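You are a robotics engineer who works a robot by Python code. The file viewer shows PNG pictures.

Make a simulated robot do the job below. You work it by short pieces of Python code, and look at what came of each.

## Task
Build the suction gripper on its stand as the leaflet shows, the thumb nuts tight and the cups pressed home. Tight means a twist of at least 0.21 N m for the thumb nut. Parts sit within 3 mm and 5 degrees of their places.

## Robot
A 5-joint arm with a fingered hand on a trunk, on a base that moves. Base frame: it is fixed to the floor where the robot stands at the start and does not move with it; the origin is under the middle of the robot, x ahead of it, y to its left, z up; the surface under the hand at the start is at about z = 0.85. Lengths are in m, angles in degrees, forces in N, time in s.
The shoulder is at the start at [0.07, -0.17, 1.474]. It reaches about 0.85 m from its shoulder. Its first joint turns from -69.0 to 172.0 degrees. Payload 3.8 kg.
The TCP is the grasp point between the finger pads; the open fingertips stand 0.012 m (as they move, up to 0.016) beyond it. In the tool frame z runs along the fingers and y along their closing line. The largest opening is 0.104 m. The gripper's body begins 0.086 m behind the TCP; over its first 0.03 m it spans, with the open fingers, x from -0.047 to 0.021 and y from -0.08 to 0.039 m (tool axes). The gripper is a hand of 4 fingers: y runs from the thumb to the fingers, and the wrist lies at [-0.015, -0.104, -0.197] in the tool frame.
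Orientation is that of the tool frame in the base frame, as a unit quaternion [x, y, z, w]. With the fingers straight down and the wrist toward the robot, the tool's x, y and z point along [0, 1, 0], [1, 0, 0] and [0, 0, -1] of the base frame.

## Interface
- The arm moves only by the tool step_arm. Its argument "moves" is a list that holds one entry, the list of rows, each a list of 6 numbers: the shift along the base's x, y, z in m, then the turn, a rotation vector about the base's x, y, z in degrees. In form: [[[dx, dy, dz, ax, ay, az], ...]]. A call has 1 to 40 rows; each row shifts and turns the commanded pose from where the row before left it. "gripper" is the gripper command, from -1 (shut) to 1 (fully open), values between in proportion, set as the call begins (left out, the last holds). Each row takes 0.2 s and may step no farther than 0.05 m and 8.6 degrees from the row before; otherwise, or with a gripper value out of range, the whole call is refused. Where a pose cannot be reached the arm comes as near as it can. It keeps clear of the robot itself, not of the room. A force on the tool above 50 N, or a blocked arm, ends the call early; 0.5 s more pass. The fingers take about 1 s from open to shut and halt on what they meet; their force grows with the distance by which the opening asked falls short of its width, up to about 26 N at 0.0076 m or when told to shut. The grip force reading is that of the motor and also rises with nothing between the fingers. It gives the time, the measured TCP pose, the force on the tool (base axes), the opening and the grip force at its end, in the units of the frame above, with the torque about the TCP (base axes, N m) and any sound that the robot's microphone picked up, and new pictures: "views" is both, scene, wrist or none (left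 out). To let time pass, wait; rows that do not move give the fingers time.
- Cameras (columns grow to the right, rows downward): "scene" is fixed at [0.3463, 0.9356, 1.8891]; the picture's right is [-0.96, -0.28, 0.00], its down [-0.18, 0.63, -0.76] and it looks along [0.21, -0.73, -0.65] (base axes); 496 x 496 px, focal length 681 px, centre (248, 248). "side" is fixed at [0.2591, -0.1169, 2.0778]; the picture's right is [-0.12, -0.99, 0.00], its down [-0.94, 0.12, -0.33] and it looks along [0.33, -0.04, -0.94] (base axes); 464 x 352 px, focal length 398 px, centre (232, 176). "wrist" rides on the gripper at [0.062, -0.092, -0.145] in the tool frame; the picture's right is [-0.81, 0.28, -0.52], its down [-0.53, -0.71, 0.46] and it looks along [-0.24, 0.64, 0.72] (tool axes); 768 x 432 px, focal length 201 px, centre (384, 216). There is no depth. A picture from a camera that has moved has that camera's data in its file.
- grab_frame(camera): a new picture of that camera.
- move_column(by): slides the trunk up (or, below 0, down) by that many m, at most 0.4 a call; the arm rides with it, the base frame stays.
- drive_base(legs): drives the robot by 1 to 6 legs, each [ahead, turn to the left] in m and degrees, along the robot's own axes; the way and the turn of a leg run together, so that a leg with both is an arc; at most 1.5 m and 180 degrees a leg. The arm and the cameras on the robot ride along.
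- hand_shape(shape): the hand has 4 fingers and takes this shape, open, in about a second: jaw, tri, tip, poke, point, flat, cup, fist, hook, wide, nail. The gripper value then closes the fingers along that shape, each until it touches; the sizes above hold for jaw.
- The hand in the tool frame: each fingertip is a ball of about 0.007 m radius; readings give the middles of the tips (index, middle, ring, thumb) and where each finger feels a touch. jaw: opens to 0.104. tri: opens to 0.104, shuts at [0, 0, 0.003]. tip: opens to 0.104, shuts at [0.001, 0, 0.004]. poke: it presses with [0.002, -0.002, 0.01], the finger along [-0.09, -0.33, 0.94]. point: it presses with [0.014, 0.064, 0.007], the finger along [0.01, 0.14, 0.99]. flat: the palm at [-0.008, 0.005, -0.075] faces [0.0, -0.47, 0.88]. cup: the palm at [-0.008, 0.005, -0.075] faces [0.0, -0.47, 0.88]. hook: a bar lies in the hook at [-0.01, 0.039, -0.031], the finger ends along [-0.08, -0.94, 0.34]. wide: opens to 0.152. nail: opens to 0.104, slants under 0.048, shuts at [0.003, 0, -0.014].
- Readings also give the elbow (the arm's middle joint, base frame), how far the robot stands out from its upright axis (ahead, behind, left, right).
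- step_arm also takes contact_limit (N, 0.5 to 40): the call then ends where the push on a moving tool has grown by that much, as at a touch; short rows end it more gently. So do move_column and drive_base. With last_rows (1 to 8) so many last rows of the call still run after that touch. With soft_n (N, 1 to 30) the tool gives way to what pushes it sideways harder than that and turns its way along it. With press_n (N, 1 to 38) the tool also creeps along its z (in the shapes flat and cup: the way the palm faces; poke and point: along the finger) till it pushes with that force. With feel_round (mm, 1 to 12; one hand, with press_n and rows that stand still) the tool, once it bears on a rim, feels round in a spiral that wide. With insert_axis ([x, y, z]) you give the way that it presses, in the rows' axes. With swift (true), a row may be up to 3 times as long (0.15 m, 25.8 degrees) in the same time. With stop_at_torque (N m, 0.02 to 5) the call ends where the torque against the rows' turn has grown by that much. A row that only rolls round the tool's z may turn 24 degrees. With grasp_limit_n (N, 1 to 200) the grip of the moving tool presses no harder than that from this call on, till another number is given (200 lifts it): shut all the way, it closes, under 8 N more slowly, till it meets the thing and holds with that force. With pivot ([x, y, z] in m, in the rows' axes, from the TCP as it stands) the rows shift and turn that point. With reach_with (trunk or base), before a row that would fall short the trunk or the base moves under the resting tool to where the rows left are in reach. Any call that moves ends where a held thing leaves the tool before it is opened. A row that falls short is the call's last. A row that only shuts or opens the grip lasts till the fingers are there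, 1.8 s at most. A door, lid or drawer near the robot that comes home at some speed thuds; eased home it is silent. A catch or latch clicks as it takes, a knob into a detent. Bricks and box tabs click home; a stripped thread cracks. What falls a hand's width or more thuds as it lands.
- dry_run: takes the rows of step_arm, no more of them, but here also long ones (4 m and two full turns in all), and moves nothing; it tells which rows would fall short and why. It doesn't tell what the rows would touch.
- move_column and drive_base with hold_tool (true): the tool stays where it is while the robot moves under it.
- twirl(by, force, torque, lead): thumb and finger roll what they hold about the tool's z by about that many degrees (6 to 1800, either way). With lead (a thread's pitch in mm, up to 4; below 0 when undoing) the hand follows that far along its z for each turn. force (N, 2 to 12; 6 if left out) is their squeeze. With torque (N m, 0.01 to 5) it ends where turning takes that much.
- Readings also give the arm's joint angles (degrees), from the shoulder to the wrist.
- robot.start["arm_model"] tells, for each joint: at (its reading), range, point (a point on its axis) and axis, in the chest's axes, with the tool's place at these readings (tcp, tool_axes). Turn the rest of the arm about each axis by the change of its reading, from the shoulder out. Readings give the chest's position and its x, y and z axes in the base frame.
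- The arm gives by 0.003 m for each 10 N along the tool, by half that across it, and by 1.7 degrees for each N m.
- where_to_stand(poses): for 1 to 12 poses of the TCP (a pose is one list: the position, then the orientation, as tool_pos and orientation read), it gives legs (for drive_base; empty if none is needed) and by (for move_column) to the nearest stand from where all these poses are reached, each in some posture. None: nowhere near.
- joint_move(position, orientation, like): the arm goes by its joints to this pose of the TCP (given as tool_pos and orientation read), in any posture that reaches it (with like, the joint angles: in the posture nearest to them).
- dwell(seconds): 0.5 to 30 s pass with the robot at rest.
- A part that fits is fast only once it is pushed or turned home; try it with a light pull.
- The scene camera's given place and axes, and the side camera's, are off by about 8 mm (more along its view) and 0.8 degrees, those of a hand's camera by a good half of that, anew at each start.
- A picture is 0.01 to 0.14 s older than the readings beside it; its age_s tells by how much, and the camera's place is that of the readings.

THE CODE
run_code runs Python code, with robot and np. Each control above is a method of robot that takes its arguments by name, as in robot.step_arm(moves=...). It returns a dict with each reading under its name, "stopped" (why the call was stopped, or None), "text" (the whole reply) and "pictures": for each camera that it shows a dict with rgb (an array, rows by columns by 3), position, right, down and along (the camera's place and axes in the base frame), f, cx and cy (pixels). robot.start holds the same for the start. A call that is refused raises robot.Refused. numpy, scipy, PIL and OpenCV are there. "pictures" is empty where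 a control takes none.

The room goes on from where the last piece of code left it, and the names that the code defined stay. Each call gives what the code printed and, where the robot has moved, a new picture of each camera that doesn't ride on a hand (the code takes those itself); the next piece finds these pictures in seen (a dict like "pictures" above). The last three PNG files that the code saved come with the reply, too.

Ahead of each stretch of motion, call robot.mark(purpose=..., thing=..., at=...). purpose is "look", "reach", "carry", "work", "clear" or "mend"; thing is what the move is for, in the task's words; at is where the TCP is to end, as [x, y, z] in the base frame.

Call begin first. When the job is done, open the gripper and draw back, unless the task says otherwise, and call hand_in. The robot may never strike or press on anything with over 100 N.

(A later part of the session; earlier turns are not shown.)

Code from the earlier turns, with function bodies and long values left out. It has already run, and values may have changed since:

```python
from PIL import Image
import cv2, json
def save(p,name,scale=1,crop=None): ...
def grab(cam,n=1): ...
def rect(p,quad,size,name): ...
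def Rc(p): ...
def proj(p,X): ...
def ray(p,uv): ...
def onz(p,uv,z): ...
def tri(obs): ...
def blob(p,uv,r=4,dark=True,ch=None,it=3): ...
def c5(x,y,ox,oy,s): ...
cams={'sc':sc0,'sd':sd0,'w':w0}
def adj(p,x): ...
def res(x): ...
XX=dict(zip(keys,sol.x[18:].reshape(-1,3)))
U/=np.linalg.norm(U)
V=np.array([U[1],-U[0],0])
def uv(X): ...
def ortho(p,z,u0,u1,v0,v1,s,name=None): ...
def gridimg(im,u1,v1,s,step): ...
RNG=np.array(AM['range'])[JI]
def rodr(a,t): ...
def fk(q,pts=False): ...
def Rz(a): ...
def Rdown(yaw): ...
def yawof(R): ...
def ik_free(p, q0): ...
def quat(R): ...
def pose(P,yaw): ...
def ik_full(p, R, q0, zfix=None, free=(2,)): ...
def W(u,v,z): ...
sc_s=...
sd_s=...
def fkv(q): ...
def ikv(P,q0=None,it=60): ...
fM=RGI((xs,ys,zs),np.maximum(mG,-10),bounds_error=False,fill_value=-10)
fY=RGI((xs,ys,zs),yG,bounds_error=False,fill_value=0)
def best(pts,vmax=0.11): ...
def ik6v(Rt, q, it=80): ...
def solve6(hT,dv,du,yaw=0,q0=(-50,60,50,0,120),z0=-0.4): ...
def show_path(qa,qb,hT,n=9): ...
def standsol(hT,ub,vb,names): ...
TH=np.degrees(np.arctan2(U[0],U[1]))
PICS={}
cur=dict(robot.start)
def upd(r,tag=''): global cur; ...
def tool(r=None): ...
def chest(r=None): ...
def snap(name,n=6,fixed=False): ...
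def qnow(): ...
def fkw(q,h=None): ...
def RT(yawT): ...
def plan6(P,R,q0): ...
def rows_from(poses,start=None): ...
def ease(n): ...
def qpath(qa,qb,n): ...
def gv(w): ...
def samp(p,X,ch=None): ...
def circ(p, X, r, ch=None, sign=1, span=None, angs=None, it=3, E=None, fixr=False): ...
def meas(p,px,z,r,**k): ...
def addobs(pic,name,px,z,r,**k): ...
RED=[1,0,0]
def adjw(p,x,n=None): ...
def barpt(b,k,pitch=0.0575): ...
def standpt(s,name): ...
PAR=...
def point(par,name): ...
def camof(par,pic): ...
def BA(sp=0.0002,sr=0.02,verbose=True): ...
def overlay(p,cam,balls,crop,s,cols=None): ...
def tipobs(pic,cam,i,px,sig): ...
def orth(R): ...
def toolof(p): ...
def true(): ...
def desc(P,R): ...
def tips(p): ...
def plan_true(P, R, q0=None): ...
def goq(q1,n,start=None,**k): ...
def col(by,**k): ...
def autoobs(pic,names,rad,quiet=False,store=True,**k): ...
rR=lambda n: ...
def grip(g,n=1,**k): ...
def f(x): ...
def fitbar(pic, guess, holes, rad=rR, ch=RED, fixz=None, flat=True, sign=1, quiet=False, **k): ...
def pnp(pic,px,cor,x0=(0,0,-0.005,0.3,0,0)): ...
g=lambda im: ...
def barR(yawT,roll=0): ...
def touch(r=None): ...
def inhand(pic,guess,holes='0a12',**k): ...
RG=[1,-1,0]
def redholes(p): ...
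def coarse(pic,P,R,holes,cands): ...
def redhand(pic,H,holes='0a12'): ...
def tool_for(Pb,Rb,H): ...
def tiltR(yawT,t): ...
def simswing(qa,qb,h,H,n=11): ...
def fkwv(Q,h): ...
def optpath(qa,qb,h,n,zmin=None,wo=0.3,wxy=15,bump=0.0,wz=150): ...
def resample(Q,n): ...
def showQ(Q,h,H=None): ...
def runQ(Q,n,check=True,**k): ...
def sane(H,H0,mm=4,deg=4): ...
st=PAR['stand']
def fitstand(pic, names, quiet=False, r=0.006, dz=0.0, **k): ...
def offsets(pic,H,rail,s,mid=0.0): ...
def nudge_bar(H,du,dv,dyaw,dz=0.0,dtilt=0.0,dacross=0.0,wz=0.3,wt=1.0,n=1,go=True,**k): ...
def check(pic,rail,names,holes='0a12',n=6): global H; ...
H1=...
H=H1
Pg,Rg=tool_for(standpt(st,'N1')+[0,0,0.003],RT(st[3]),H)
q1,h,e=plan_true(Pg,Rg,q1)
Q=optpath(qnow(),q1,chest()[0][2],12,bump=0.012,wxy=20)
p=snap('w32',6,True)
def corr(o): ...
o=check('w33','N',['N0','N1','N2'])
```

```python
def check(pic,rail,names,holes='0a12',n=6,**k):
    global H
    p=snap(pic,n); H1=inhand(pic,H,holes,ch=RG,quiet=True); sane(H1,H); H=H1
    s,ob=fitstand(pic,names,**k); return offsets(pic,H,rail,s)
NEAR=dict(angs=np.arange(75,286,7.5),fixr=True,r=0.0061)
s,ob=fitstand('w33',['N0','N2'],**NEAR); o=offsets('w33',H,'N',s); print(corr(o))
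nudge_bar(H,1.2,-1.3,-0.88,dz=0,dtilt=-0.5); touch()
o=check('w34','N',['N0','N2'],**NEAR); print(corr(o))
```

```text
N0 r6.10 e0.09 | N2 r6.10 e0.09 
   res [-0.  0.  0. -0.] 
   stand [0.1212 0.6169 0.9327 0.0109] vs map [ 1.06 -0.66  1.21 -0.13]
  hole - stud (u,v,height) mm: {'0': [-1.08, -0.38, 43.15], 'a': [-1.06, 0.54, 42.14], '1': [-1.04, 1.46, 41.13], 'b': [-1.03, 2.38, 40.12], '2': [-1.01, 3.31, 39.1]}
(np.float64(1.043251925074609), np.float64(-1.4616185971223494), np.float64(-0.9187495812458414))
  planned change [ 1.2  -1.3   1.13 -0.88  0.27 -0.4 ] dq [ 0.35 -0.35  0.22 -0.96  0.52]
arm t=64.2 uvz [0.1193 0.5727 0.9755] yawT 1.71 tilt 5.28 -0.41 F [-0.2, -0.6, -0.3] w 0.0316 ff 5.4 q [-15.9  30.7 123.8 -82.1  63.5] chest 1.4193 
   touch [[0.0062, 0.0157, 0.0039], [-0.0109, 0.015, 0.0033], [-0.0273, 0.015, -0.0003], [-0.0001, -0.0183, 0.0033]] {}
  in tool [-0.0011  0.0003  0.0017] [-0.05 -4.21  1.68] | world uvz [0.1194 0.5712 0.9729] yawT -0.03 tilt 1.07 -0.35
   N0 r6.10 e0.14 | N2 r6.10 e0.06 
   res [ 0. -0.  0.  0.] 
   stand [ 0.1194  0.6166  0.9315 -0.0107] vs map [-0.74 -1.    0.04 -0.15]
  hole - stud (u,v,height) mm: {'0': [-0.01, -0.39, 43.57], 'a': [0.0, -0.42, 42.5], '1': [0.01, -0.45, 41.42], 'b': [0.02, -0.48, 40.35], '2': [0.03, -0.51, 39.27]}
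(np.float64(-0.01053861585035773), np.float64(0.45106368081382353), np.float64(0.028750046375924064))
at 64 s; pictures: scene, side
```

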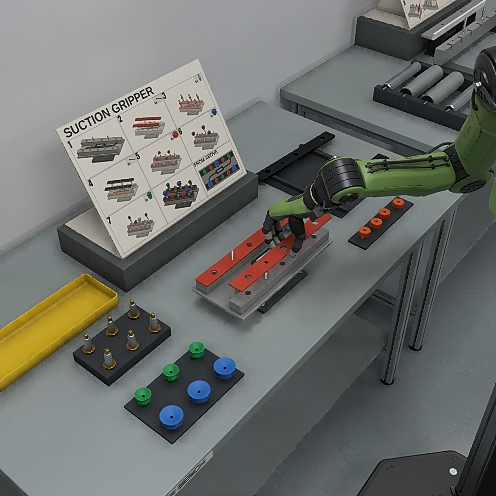

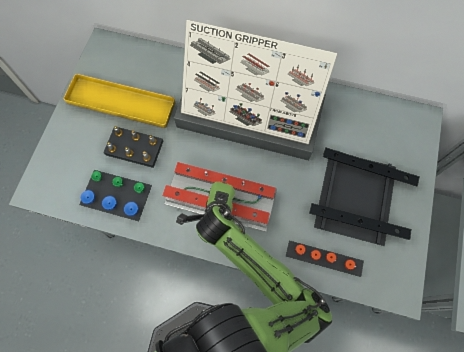

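```python
col(-0.022,contact_limit=2.5); touch()
p=snap('w35',6); save(p,'a.png',3,(100,100,550,432)); H1=inhand('w35',H,'012',ch=RG); print(desc(*true()))
```

```text
col t=66.0 uvz [0.1189 0.5733 0.9541] yawT 1.71 tilt 5.28 -0.41 F [0.6, -0.5, -1.0] w 0.0313 ff 5.1 q [-15.9  30.6 123.5 -81.7  63.5] chest 1.3992 
   touch [[0.0063, 0.0157, 0.0036], [-0.0108, 0.0155, 0.0036], [-0.0265, 0.0144, 0.0003], [0.0, -0.018, 0.004]] {}
   0 r 6.34 e 0.13   1 r 6.25 e 0.12   2 r 6.07 e 0.20
   res [-0.06  0.1   0.13 -0.23 -0.07  0.13]
  in tool [-0.0011  0.0002  0.0015] [-0.07 -5.01  2.55] | world uvz [0.1207 0.573  0.9518] yawT -0.94 tilt 0.31 -0.42
uvz [0.1217 0.5728 0.9534] yawT 1.60 tilt 5.34 -0.36
at 66 s; pictures: scene, side, a.png
```

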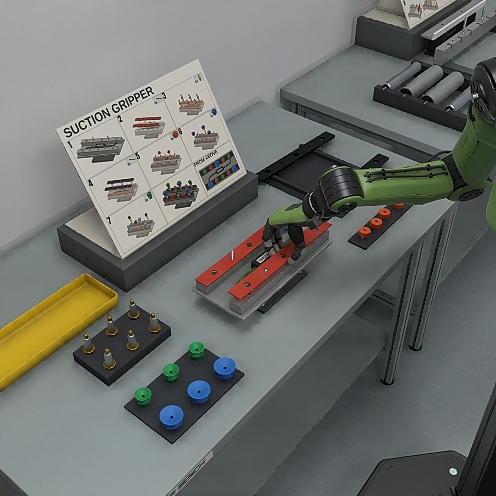

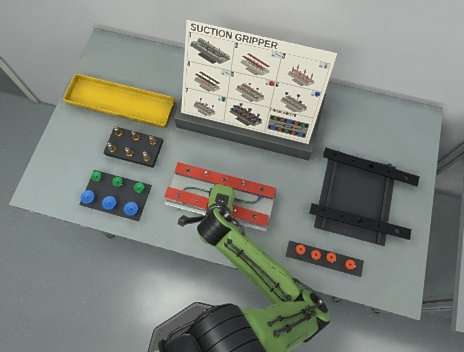

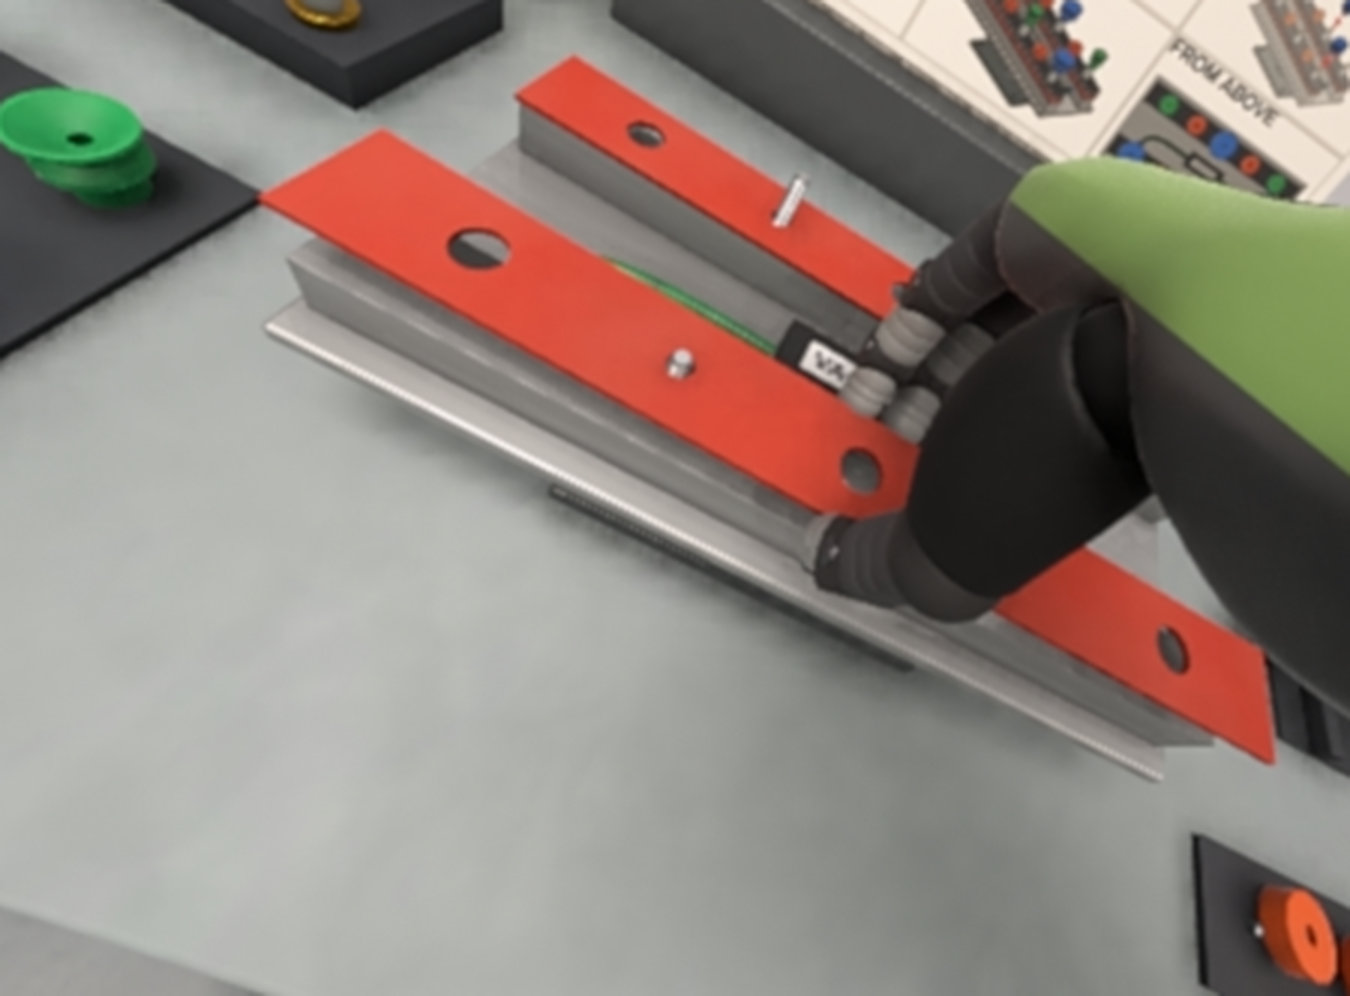

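```python
H=H1
col(-0.0145,contact_limit=2.5); touch()
p=snap('w36',4); H1=inhand('w36',H,'012',ch=RG)
robot.mark(purpose='clear',thing='second red sealing strip',at=list(map(float,tool()[0]+[0,0,0.07])))
grip(gv(0.043),1)
p=snap('w37',6,True); save(p,'a.png',3,(100,100,550,432)); save(p['sc'],'b.png',7,(185,200,345,330))
```

```text
col t=67.5 uvz [0.1194 0.5741 0.9385] yawT 1.71 tilt 5.28 -0.41 F [-0.9, 0.5, -0.6] w 0.0309 ff 5.8 q [-15.9  30.8 123.8 -82.   63.6] chest 1.3816 
   touch [[0.0051, 0.0163, 0.0041], [-0.0103, 0.0151, 0.0025], [-0.027, 0.0148, -0.0005], [-0.0004, -0.0184, 0.0028]] {}
   0 r 6.40 e 0.08   1 r 6.44 e 0.12   2 r 6.16 e 0.15
   res [-0.03  0.04  0.06 -0.1  -0.03  0.06]
  in tool [-0.0014  0.0002  0.0016] [-0.04 -4.92  1.87] | world uvz [0.119  0.5721 0.9375] yawT -0.25 tilt 0.44 -0.37
grip t=68.8 uvz [0.1193 0.574  0.939 ] yawT 1.70 tilt 5.22 -0.31 F [-0.7, 0.1, 0.2] w 0.0428 ff 0.1 q [-15.9  30.8 123.8 -82.   63.6] chest 1.3817 
   tips [[0.0065, 0.0283, 0.0036], [-0.0109, 0.028, 0.005], [-0.0282, 0.0289, -0.0005], [-0.001, -0.0304, 0.0035]] {'touch': [None, [-0.0127, 0.031, 0.0103], None, None]}
at 69 s; pictures: scene, side, a.png, b.png
```

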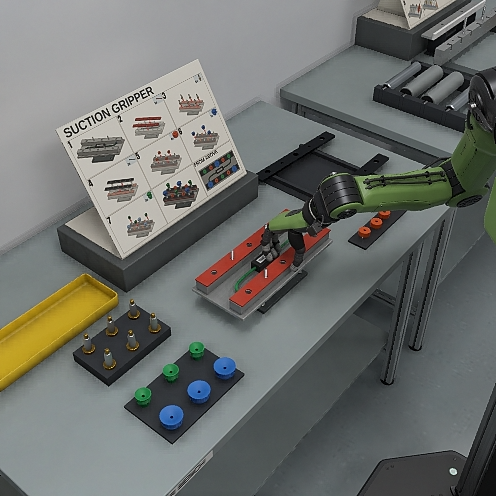

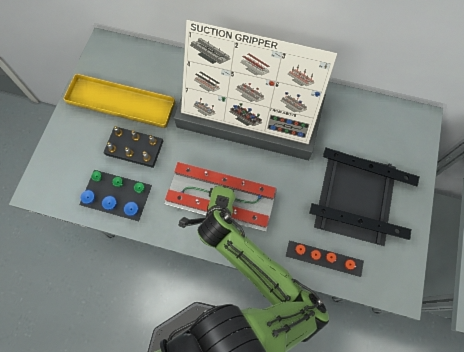

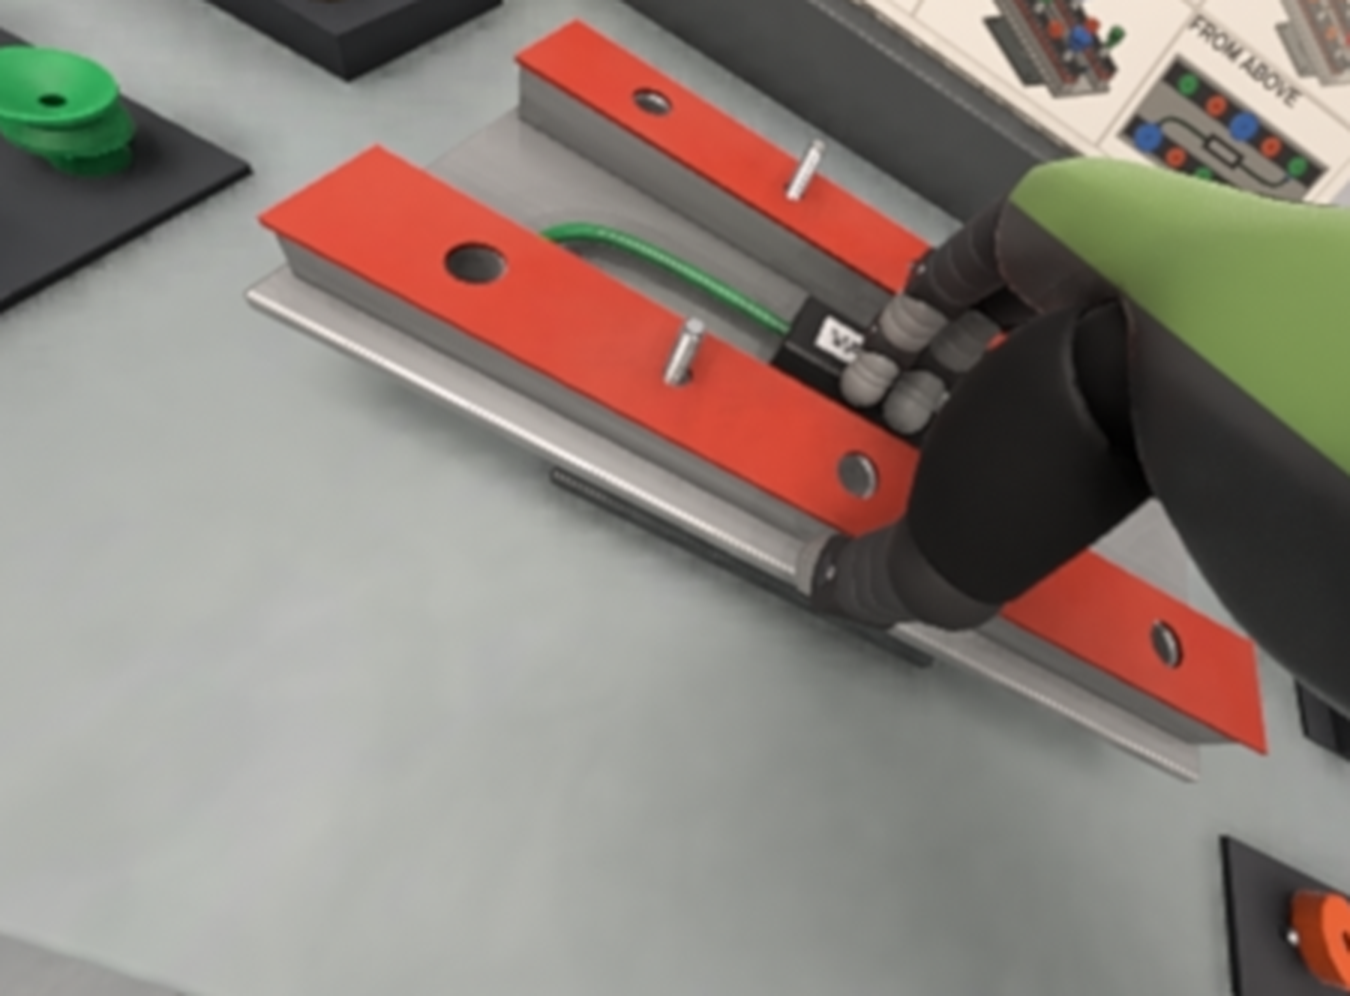

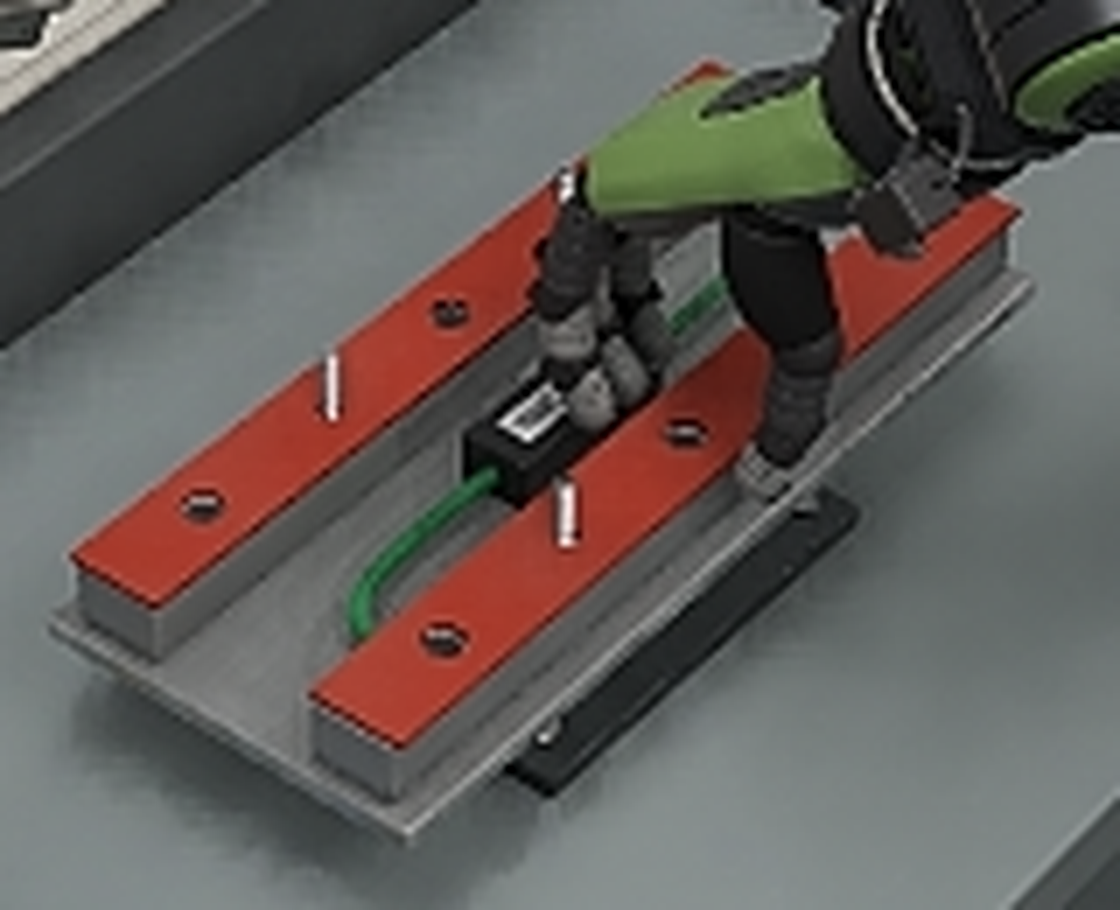

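```python
autoobs('w18',['F0','F1','F2','N0','N1','N2'],0.0061,quiet=True)
autoobs('w32',['N0','N1','N2'],0.0061,quiet=True)
autoobs('w19',['N0','N1','N2'],0.0063,quiet=True)
autoobs('w24',['RA0','RAa','RA1','RA2'],rR,quiet=True,ch=RED)
BA(sp=0.0007,sr=0.04); st=PAR['stand']
c=camof(PAR,'w17')
for nm,px in (('bin',(200,415)),('bench',(72,472)),('wall',(300,345)),('wall2',(100,400))): print(nm,uv(onz(c,np.array(px)/2,0)))
save(PICS['w18'],'a.png',7,(0,0,200,200)); save(PICS['w32'],'b.png',5,(0,30,290,280))
```

```text
cost 29.896287198871242 n 284
sc rms 0.08 [] 
sd rms 0.07 [] 
w0 rms 0.05 [] [ 0.64 -0.08 -0.02  0.03 -0.01 -0.01]
w1 rms 0.05 [] [ 0.05 -0.55 -0.32 -0.   -0.01 -0.02]
w17 rms 0.04 [] [-0.44  0.65 -0.55  0.    0.01 -0.  ]
w18 rms 0.08 [] [-0.4  -1.07 -0.24  0.    0.01  0.02]
w19 rms 0.10 [] [ 0.61 -0.1   0.51 -0.   -0.   -0.01]
w2 rms 0.06 [] [-0.6  -0.24  0.17 -0.01  0.01  0.  ]
w24 rms 0.07 [] [ 0.86  0.1   0.29 -0.01 -0.   -0.01]
w3 rms 0.06 [] [-0.04  0.61  0.04  0.    0.    0.02]
w32 rms 0.03 [] [ 0.06  0.71  0.27  0.   -0.    0.01]
stand [0.1203 0.6176 0.931  0.1361 0.0574 0.0899] +- [0.0005 0.0007 0.0009 0.0691 0.0001 0.0001]
RA [-0.2599  0.7931  0.8682  0.0835] +- [0.0005 0.0007 0.0009 0.0818]
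RB [-0.3108  0.7269  0.8682  4.3814] +- [0.0005 0.0007 0.0009 0.0867]
cw [-0.0012 -0.0008  0.0117 -0.0028 -0.001   0.0074  0.0002] +- [0.0005 0.0006 0.0009 0.0011 0.0011 0.0009 0.0005]
csc [-0.0064  0.0006 -0.0014 -0.0058  0.0011  0.0044] +- [0.0026 0.002  0.0025 0.0012 0.0021 0.0013]
csd [ 0.0043 -0.0019 -0.0113 -0.0001 -0.0042 -0.0007] +- [0.0041 0.0033 0.0019 0.0026 0.0034 0.0015]
bin [2.7081 0.1717 0.    ]
bench [ 2.5831 -0.1572  0.    ]
wall [3.1408 0.583  0.    ]
wall2 [ 3.1401 -0.0755  0.    ]
at 69 s; pictures: a.png, b.png
```

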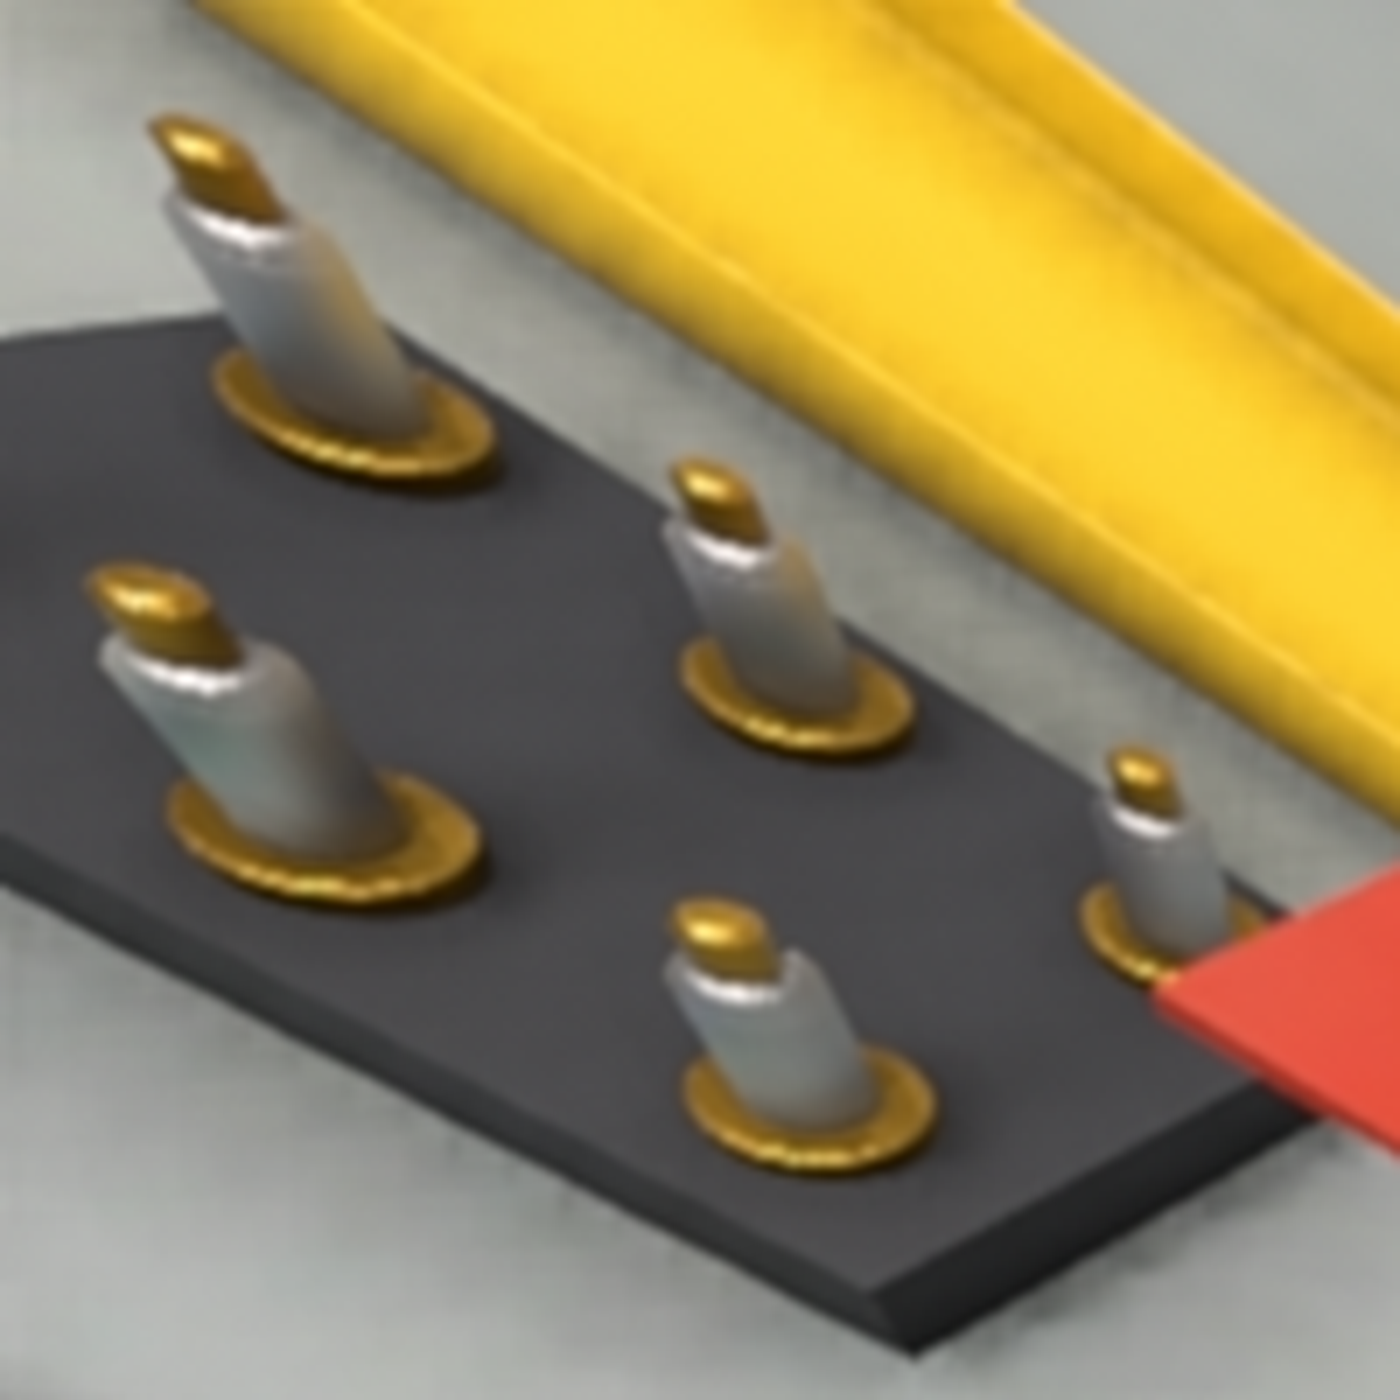

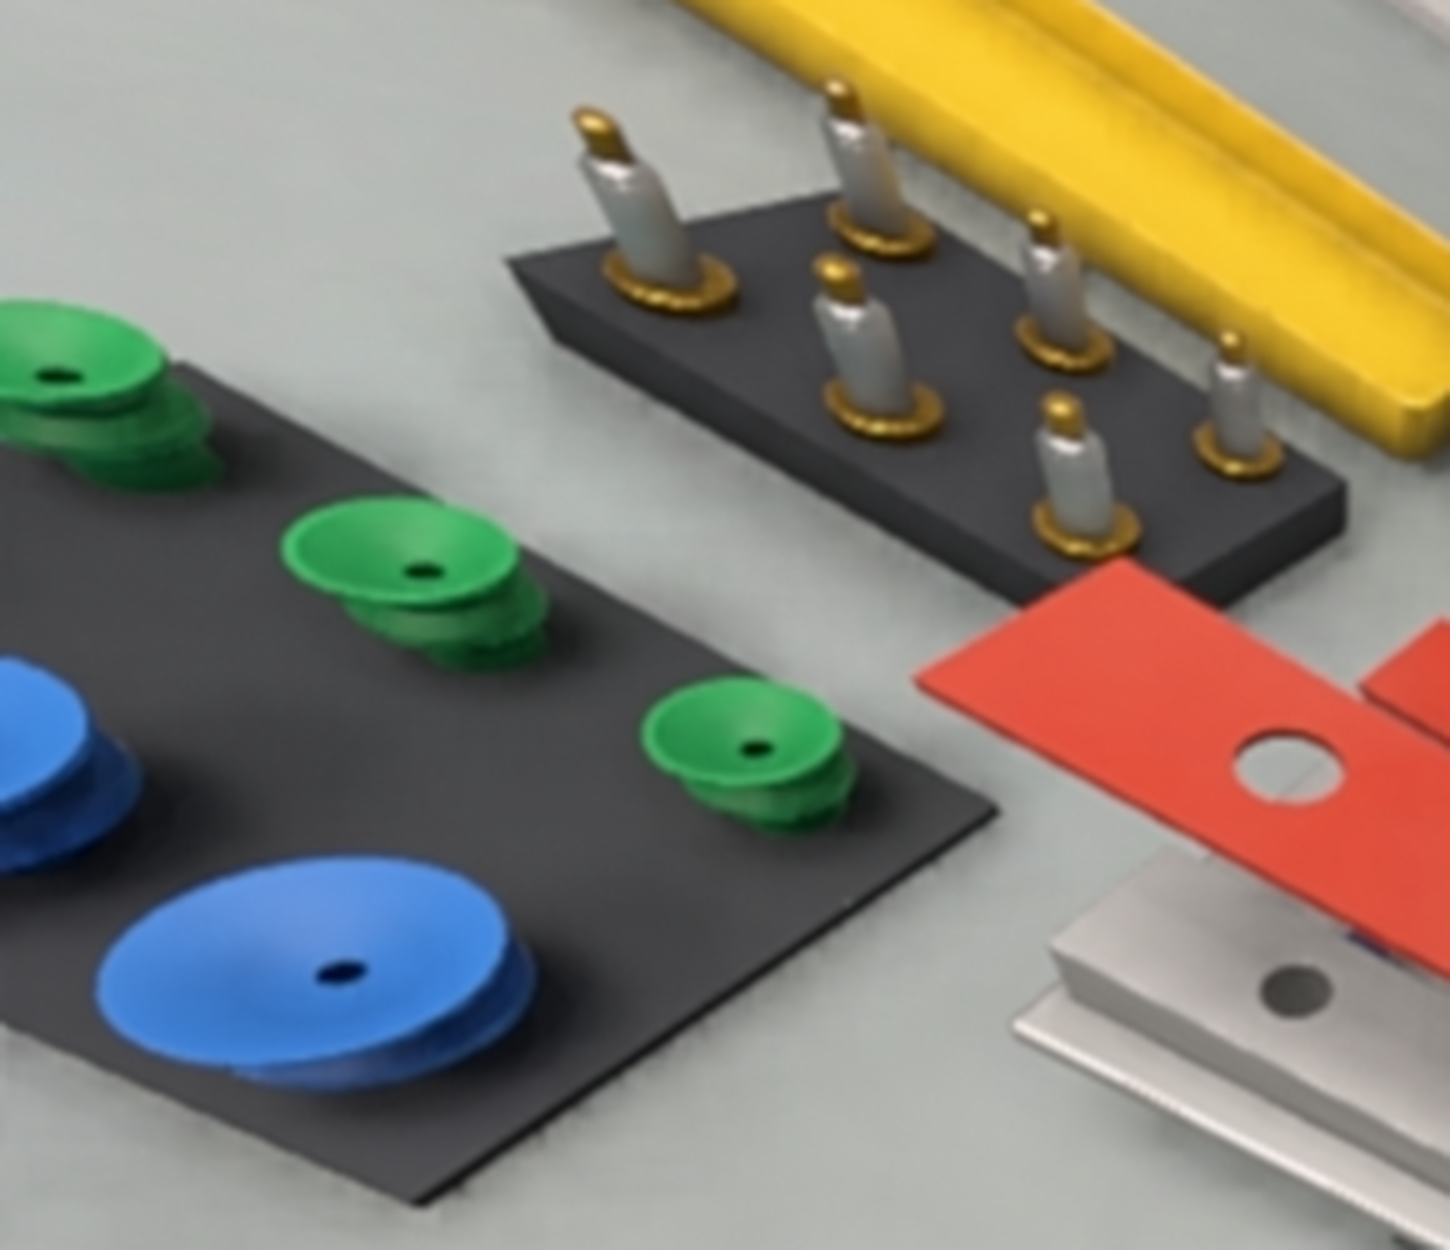

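```python
def cam(pic):
    c=camof(PAR,pic); c['f32']=(PICS[pic] if pic in PICS else cams[pic])['f32']; c['rgb']=(PICS[pic] if pic in PICS else cams[pic])['rgb']; return c
a18={'f01':(798,692),'f00':(354,405),'f11':(326,830),'f12':(810,1100),'s00':(193,140),'s01':(708,478),'s02':(1138,765),'s11':(146,590),'s12':(716,923)}
a32={'f00':(881,228),'f01':(1064,340),'f02':(1238,448),'f10':(670,278),'f11':(884,405),'f12':(1086,524),'s00':(839,90),'s01':(1040,219),'s02':(1231,341),'s10':(592,120),'s11':(835,266),'s12':(1060,405),'gh0':(58,375),'gh1':(423,571),'gh2':(756,748),'bh2':(341,972)}
for k in sc_s:
    obs=[(cam('sc'),c5(*sc_s[k],60,280,5)),(cam('sd'),c5(*sd_s[k],60,110,4))]
    if k in a18: obs.append((cam('w18'),np.array(a18[k])/7))
    if k in a32: obs.append((cam('w32'),c5(*a32[k],0,30,5)))
    XX[k]=tri(obs); print(k,uv(XX[k]))
def rings(p,X,prof,crop,s,R=None,im=None,col=(0,255,0)):
    if im is None: im=np.array(Image.fromarray(p['rgb']).crop(crop).resize(((crop[2]-crop[0])*s,(crop[3]-crop[1])*s),Image.BICUBIC))
    R=np.array([V,U,[0,0,1]]).T if R is None else R
    th=np.linspace(0,6.283,36)
    for r,z in prof:
        for q in (proj(p,X+np.c_[r*np.cos(th),r*np.sin(th),z+0*th]@R.T)-crop[:2])*s: cv2.circle(im,(int(q[0]),int(q[1])),1,col,-1)
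    return im
SP=[(0.011,0),(0.011,-0.003),(0.007,0),(0.007,0.028),(0.004,0.030),(0.004,0.039)]
im=None
for k in ('f00','f01','f02','f11','f12'): im=rings(cam('w18'),XX[k],SP,(0,0,200,200),7,im=im)
Image.fromarray(im).save('a.png')
```

```text
s00 [0.5091 0.7452 0.9176]
s01 [0.4495 0.7452 0.9178]
s02 [0.3899 0.7456 0.9178]
s10 [0.5096 0.6856 0.9184]
s11 [0.4498 0.6862 0.9183]
s12 [0.39   0.6864 0.9179]
f00 [0.5101 0.7457 0.8785]
f01 [0.4502 0.7458 0.8786]
f02 [0.3903 0.746  0.8786]
f10 [0.5104 0.686  0.8784]
f11 [0.4501 0.6863 0.8784]
f12 [0.3901 0.6863 0.8786]
g0 [0.521  0.5835 0.8839]
g1 [0.4496 0.583  0.8848]
g2 [0.3781 0.583  0.8841]
b0 [0.5212 0.5113 0.8846]
b1 [0.4499 0.5111 0.8843]
b2 [0.3779 0.5112 0.884 ]
gh0 [0.521  0.5831 0.8786]
gh1 [0.4493 0.5832 0.8791]
gh2 [0.3778 0.5834 0.8785]
bh0 [0.521  0.5112 0.8784]
bh1 [0.4493 0.5112 0.8785]
bh2 [0.3771 0.5115 0.8784]
at 69 s; pictures: a.png
```

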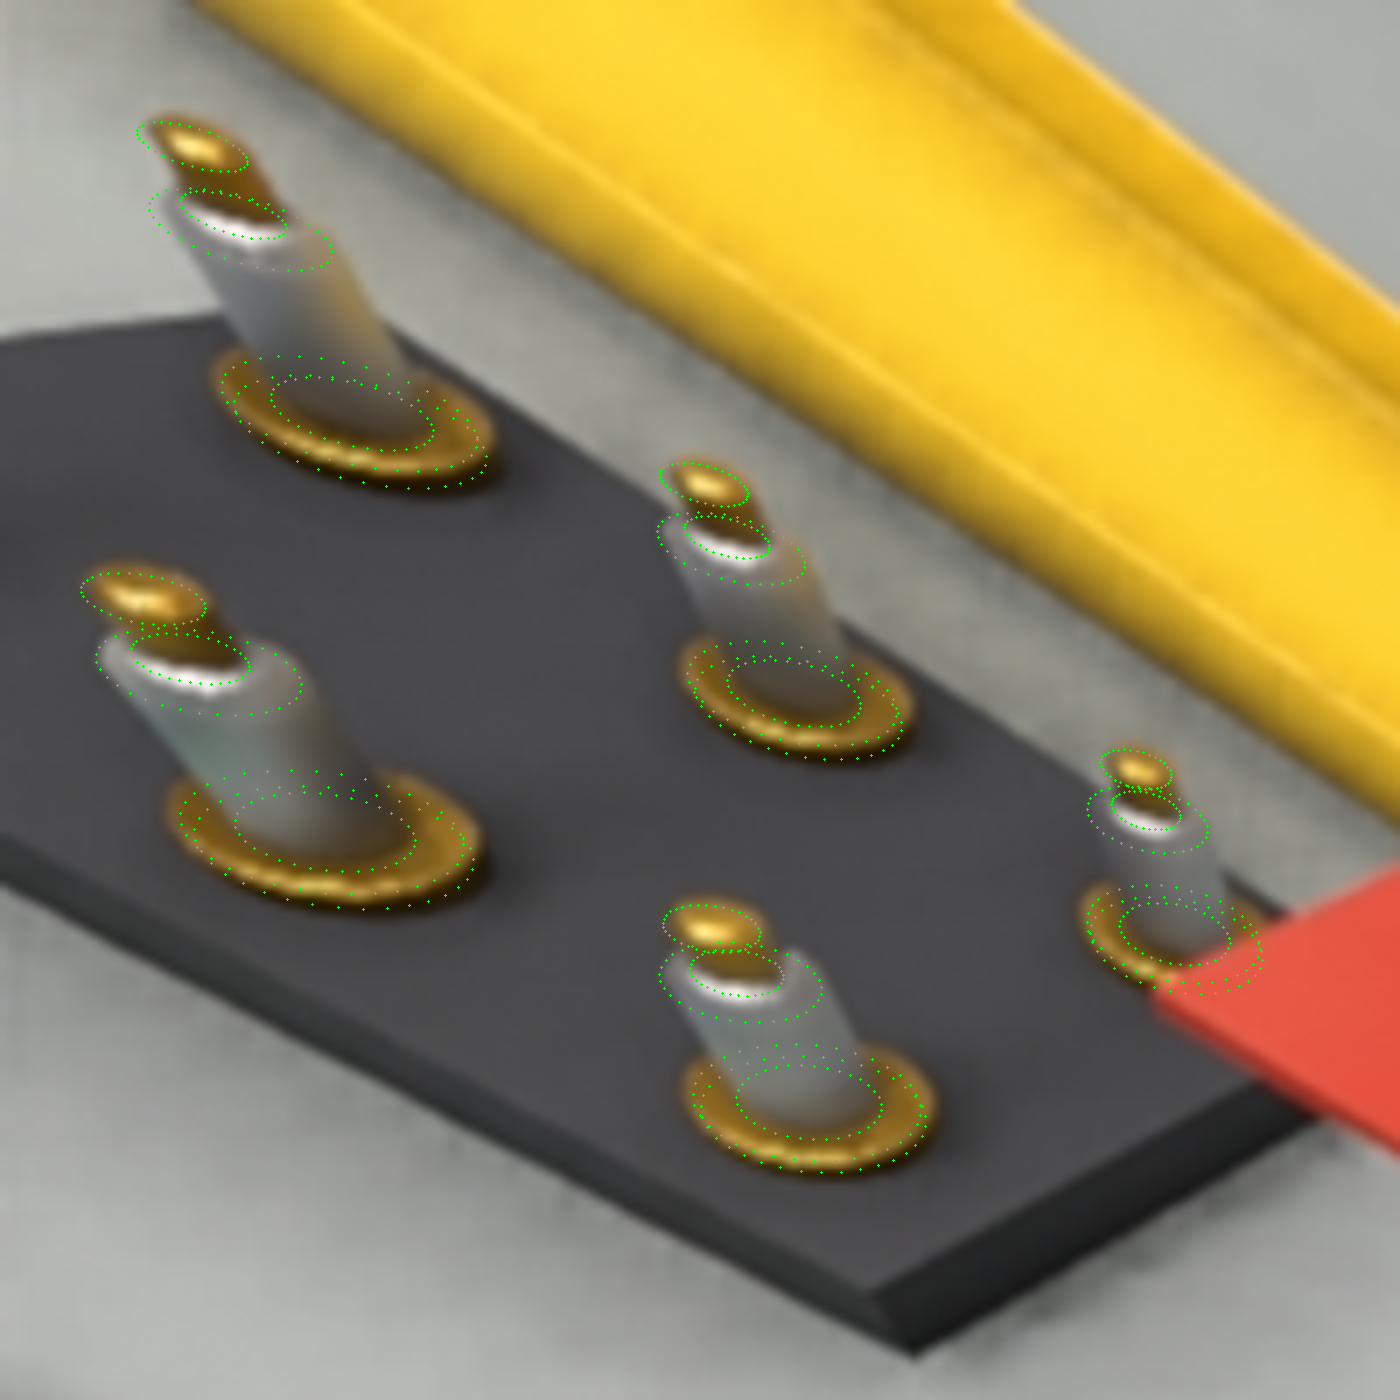

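```python
def search(pts,hTs,ubs,vbs,hs):
    pts=np.array(pts); out=[]
    for hT in hTs:
        for ub in ubs:
            for vb in vbs:
                rel=(np.c_[pts[:,1]-vb,pts[:,0]-ub,pts[:,2]])@Rz(hT)
                m=fM((rel[None]-np.array([0,0,1.])*hs[:,None,None]).reshape(-1,3)).reshape(len(hs),-1).min(1)
                out.append((m.max(),hT,ub,vb,hs[m.argmax()]))
    out=np.array(out); return out[np.argsort(-out[:,0])]
holes=[(u,v) for u in (0.005,0.235) for v in (0.5725,0.6625)]
pts=[(u,v,z) for u in (0.39,0.51) for v in (0.686,0.746) for z in (0.90,0.97)]+[(u,v,z) for u,v in holes for z in (0.955,1.02)]
o=search(pts,range(-5,35,5),np.arange(0.35,0.7,0.02),np.arange(0.0,0.13,0.02),np.arange(1.3,1.47,0.02))
print(o[:6]); print([o[o[:,1]==h][0] for h in (10,15,20,25)])
def table(hT,ub,vb,h,pts):
    pts=np.array(pts); rel=(np.c_[pts[:,1]-vb,pts[:,0]-ub,pts[:,2]-h])@Rz(hT); q,y,m=ikv(rel)
    for a,b,c_,d in zip(pts,q,y,m): print(a,b.round(0),'yawT %.0f m %.0f'%(c_+hT,d))
table(10,0.53,0.07,1.42,pts[::2])
```

```text
[[17.647   5.      0.57    0.06    1.4   ]
 [17.1454  5.      0.55    0.06    1.42  ]
 [16.9744  0.      0.61    0.1     1.4   ]
 [16.8847  0.      0.61    0.12    1.42  ]
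 [16.8369  5.      0.55    0.08    1.44  ]
 [16.7355  5.      0.55    0.04    1.38  ]]
[array([15.0934, 10.    ,  0.55  ,  0.06  ,  1.44  ]), array([12.4042, 15.    ,  0.53  ,  0.04  ,  1.44  ]), array([ 7.7919, 20.    ,  0.49  ,  0.    ,  1.4   ]), array([-2.9361, 25.    ,  0.49  ,  0.    ,  1.44  ])]
[0.39  0.686 0.9  ] [ 16.   9.  78. -58.  14.] yawT -4 m 32
[0.39  0.746 0.9  ] [ 28.   8.  59. -51.  12.] yawT -4 m 31
[0.51  0.686 0.9  ] [ 20.  -3.  73. -56.  -4.] yawT 14 m 20
[0.51  0.746 0.9  ] [ 33.  -1.  52. -48.  -2.] yawT 12 m 22
[0.005  0.5725 0.955 ] [ 26.  40.  51. -97. 107.] yawT -122 m 18
[0.005  0.6625 0.955 ] [ 28.  39.  49. -68.  68.] yawT -75 m 32
[0.235  0.5725 0.955 ] [ -4.  30. 107. -79.  56.] yawT -37 m 36
[0.235  0.6625 0.955 ] [ 12.  26.  88. -73.  44.] yawT -34 m 42
at 69 s; pictures: none, as the robot has not moved
```

```python
def search2(pts,hTs,ubs,vbs,hs,mmin=9):
    pts=np.array(pts); out=[]
    for hT in hTs:
        for ub in ubs:
            for vb in vbs:
                rel=(np.c_[pts[:,1]-vb,pts[:,0]-ub,pts[:,2]])@Rz(hT)
                X=(rel[None]-np.array([0,0,1.])*hs[:,None,None]).reshape(-1,3)
                m=fM(X).reshape(len(hs),-1).min(1); y=fY(X).reshape(len(hs),-1)+hT
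                for i in np.where(m>mmin)[0]: out.append((y[i].min(),y[i].max(),m[i],hT,ub,vb,hs[i]))
    out=np.array(out); return out[np.argsort(-out[:,0])]
o=search2(pts,range(-15,35,5),np.arange(0.3,0.7,0.01),np.arange(-0.04,0.13,0.01),np.arange(1.26,1.47,0.02))
print(o[:10])
cpts=[(u,v,z) for u in (0.378,0.521) for v in (0.511,0.583) for z in (0.87,0.95)]+[(u,v,z) for u,v in holes for z in (0.98,1.04)]
o2=search2(cpts,range(-15,35,5),np.arange(0.3,0.7,0.01),np.arange(-0.12,0.13,0.01),np.arange(1.26,1.47,0.02)); print(o2[:6])
```

```text
[[-70.4125  17.9149   9.386   -5.       0.58     0.03     1.3   ]
 [-70.8245  22.2496   9.6924   0.       0.52     0.01     1.3   ]
 [-71.8984  20.8112  10.1434   0.       0.53     0.01     1.3   ]
 [-72.3542  18.0849   9.3289  -5.       0.58     0.04     1.32  ]
 [-72.7151  18.4139   9.1253  -5.       0.58     0.04     1.3   ]
 [-72.8693  19.3311  10.1227   0.       0.54     0.01     1.3   ]
 [-73.3843  16.7895   9.9723  -5.       0.59     0.04     1.3   ]
 [-73.541   17.7067   9.5517  -5.       0.58     0.05     1.36  ]
 [-73.7275  17.8511  10.1115   0.       0.55     0.01     1.3   ]
 [-73.9989  21.1263   9.169    0.       0.53     0.02     1.32  ]]
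[[-54.4062  37.848    9.4533  15.       0.37    -0.12     1.28  ]
 [-54.5367  37.523    9.6523  15.       0.37    -0.12     1.3   ]
 [-55.8319  36.4498  10.2664  15.       0.38    -0.12     1.28  ]
 [-55.9914  36.1367  10.2149  15.       0.38    -0.12     1.3   ]
 [-56.6359  38.507    9.1009  15.       0.37    -0.11     1.3   ]
 [-56.7589  38.1065   9.3288  15.       0.37    -0.11     1.32  ]]
at 69 s; pictures: none, as the robot has not moved
```

```python
o=search2(pts,np.arange(-10,15,2.5),np.arange(0.45,0.65,0.005),np.arange(0.0,0.13,0.005),np.array([1.3817]),mmin=10); print(o[:6])
table(0,0.54,0.045,1.3817,pts)
```

```text
[[-75.7805  19.362   10.0159  -2.5      0.555    0.05     1.3817]
 [-76.3147  18.5821  10.4604  -2.5      0.56     0.05     1.3817]
 [-76.8474  17.7957  10.9124  -2.5      0.565    0.05     1.3817]
 [-77.3379  17.0101  10.92    -2.5      0.57     0.05     1.3817]
 [-77.5708  18.7896  10.3243  -2.5      0.56     0.055    1.3817]
 [-77.88    21.2565  10.3695   0.       0.53     0.045    1.3817]]
[0.39  0.686 0.9  ] [ 27.  -0.  69. -60.  -1.] yawT 1 m 23
[0.39  0.686 0.97 ] [ 29.  -0.  81. -73.  -1.] yawT 1 m 23
[0.39  0.746 0.9  ] [ 41.  -0.  45. -49.  -0.] yawT 1 m 23
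[0.39  0.746 0.97 ] [ 40.  -0.  60. -64.  -0.] yawT 1 m 23
[0.51  0.686 0.9  ] [ 30. -11.  63. -58. -16.] yawT 18 m 12
[0.51  0.686 0.97 ] [ 31. -12.  75. -71. -17.] yawT 20 m 11
[0.51  0.746 0.9  ] [ 46.  -9.  34. -44. -11.] yawT 16 m 14
[0.51  0.746 0.97 ] [ 44. -10.  53. -61. -12.] yawT 17 m 13
[0.005  0.5725 0.955 ] [ 24.  36.  70. -80.  63.] yawT -73 m 35
[0.005  0.5725 1.02  ] [ 28.  38.  77. -92.  65.] yawT -79 m 23
[0.005  0.6625 0.955 ] [ 42.  31.  43. -59.  39.] yawT -55 m 26
[0.005  0.6625 1.02  ] [ 43.  33.  54. -72.  41.] yawT -58 m 37
[0.235  0.5725 0.955 ] [ 10.  19. 103. -81.  31.] yawT -29 m 34
[0.235  0.5725 1.02  ] [ 15.  20. 110. -94.  33.] yawT -33 m 21
[0.235  0.6625 0.955 ] [ 25.  15.  81. -72.  23.] yawT -25 m 38
[0.235  0.6625 1.02  ] [ 29.  16.  89. -84.  23.] yawT -27 m 31
at 69 s; pictures: none, as the robot has not moved
```

```python
def ikz(P,Z,q0,it=40):
    # world (model) positions and tool z directions -> joints, by continuation
    c,A=chest(); A=orth(A); out=[]; q=np.array(q0,float)[None]
    for Pw,Zw in zip(P,Z):
        Pc=(Pw-c)@A; Zc=Zw@A
        for k in range(it):
            t,R,a,p=fkv(q); z=R[:,:,2]; e=np.r_[Pc-t[0],0.3*(Zc-z[0])]
            if np.linalg.norm(e)<1e-6: break
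            J=np.stack([np.r_[np.cross(a[i,0],t[0]-p[i,0]),0.3*np.cross(a[i,0],z[0])] for i in range(5)],1)
            dq=np.degrees(np.linalg.solve(J.T@J+1e-6*np.eye(5),J.T@e)); dq/=max(1,np.abs(dq).max()/6)
            q=np.clip(q+dq,RNG[:,0],RNG[:,1])
        assert np.linalg.norm(e)<3e-4,('IK fails',uv(Pw),q,e)
        out.append(q[0].copy())
    return np.array(out)
def smooth(way,n,rad=0.02):
    # polyline with rounded corners, eased
    way=np.array(way); pts=[way[0]]
    for i in range(1,len(way)-1):
        a,b,c=way[i-1],way[i],way[i+1]; r1=min(rad,np.linalg.norm(a-b)*0.5); r2=min(rad*2,np.linalg.norm(c-b)*0.5)
        r1=min(rad*2,np.linalg.norm(a-b)*0.5) if np.hypot(*(a-b)[:2])>0.02 else r1
        r2=r2 if np.hypot(*(c-b)[:2])>0.02 else min(rad,np.linalg.norm(c-b)*0.5)
        p0=b+(a-b)/np.linalg.norm(a-b)*r1; p2=b+(c-b)/np.linalg.norm(c-b)*r2
        for t in np.linspace(0,1,12): pts.append((1-t)**2*p0+2*t*(1-t)*b+t*t*p2)
    pts.append(way[-1]); pts=np.array(pts); d=np.r_[0,np.cumsum(np.linalg.norm(np.diff(pts,axis=0),axis=1)+1e-9)]
    s=ease(n)*d[-1]; return np.array([np.interp(s,d,pts[:,i]) for i in range(3)]).T,s/d[-1]
DOWN=np.array([0,0,-1.])
def zpath(way,n=None,Z=None,speed=0.14,rad=0.02,T=None):
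    # way: true-frame waypoints after the present pose
    Tp,TR=true() if T is None else T; q0=qnow(); Mp,Mr=fkw(q0)
    way=[Tp]+[np.array(w) for w in way]; L=sum(np.linalg.norm(b-a) for a,b in zip(way,way[1:]))
    n=n or int(np.clip(np.ceil(L/speed/0.2),1,40)); P,s=smooth(way,n,rad)
    Z1=DOWN if Z is None else Z; Z1=Z1+(Mr[:,2]-TR[:,2])
    Zs=Mr[:,2]+(Z1-Mr[:,2])*s[:,None]; Zs/=np.linalg.norm(Zs,axis=1)[:,None]
    Q=ikz(P+(Mp-Tp),Zs,q0); Pm,Rm=fkwv(Q,chest()[0][2])
    return rows_from(list(zip(Pm,Rm)),(Mp,Mr)),Q
def go(way,n=None,Z=None,speed=0.14,rad=0.02,T=None,dry=True,tag='arm',**k):
    while True:
        rows,Q=zpath(way,n,Z,speed,rad,T); a=np.array(rows)
        if np.linalg.norm(a[:,:3],axis=1).max()<0.049 and np.linalg.norm(a[:,3:],axis=1).max()<8.4: break
        n=len(rows)+1
    if dry:
        t=robot.dry_run(moves=[rows])['text']
        if not t.startswith('every row'): print('DRY:',t); raise RuntimeError('not in reach')
    return upd(robot.step_arm(moves=[rows],**k),tag)
T=true(); go([T[0]+[0,0,0.075]],n=5,Z=T[1][:,2])
robot.mark(purpose='reach',thing='first stem',at=list(map(float,XX['f02']+[0,0,0.022])))
r=upd(robot.hand_shape(shape='tri')); print(r['fingertips'])
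def baseT():
    x,y,h=cur['robot x, y, heading']; return uv(np.array([x,y,0]))[:2],h+TH
def legs_to(ub,vb,hT,back=False):
    c=uv(chest()[0]); h=baseT()[1]; d=np.array([ub,vb])-c[:2]; a=np.degrees(np.arctan2(d[0],d[1])); L=np.linalg.norm(d)
    if back: a=(a+360)%360-180; L=-L
    return [[0,float(a-h)],[float(L),0],[0,float(hT-a)]]
print(baseT(),uv(chest()[0])); L=legs_to(0.54,0.045,0); print(L)
```

```text
arm t=70.4 uvz [0.1186 0.5727 1.0138] yawT -12.29 tilt 5.20 -1.56 F [-0.2, -0.3, 0.5] w 0.0429 ff 0.0 q [  -6.3   31.3  132.9 -107.    71. ] chest 1.3817 
 t=71.3 uvz [0.1184 0.5729 1.0135] yawT -12.14 tilt 5.10 -1.61 F [-0.1, -0.3, 1.0] w 0.0955 ff 0.1 q [  -6.4   31.3  132.9 -106.9   71. ] chest 1.3817 
[[0.0093, 0.0562, 0.0038], [-0.0085, 0.0591, 0.0039], [-0.025, -0.0082, -0.0498], [-0.0003, -0.0575, 0.0019]]
(array([0.0471, 0.0685]), np.float64(47.91368173103834)) [0.0506 0.0704 1.3817]
[[0, 45.05777757317553], [0.49010511594484396, 0], [0, -92.97145930421387]]
at 71 s; pictures: scene, side
```

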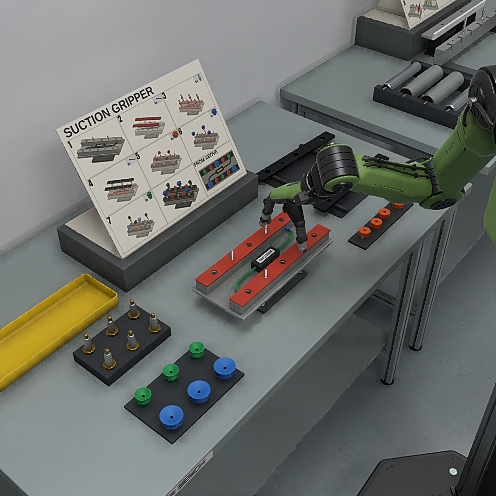

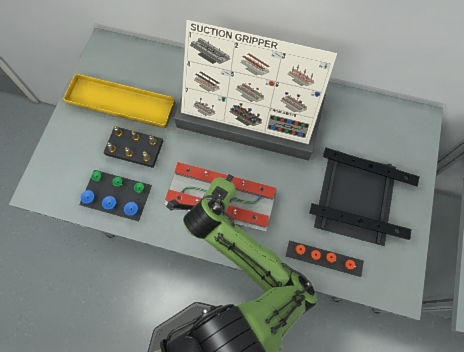

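```python
r=upd(robot.drive_base(legs=L)); print(baseT(),uv(chest()[0]),r['chest axes'])
p=snap('w38',6,True); save(p,'a.png',2)
```

```text
t=82.3 uvz [0.2164 0.4327 1.0129] yawT -60.00 tilt 5.04 -1.64 F [0.0, 0.7, 0.3] w 0.0956 ff 0.1 q [  -6.2   31.3  132.8 -106.9   70.9] chest 1.3819 
(array([0.543 , 0.0447]), np.float64(0.213681731038335)) [0.5426 0.0446 1.3819] [[0.9227, -0.3855, -0.0002], [0.3855, 0.9227, 0.0001], [0.0002, -0.0001, 1.0]]
at 83 s; pictures: scene, side, a.png
```

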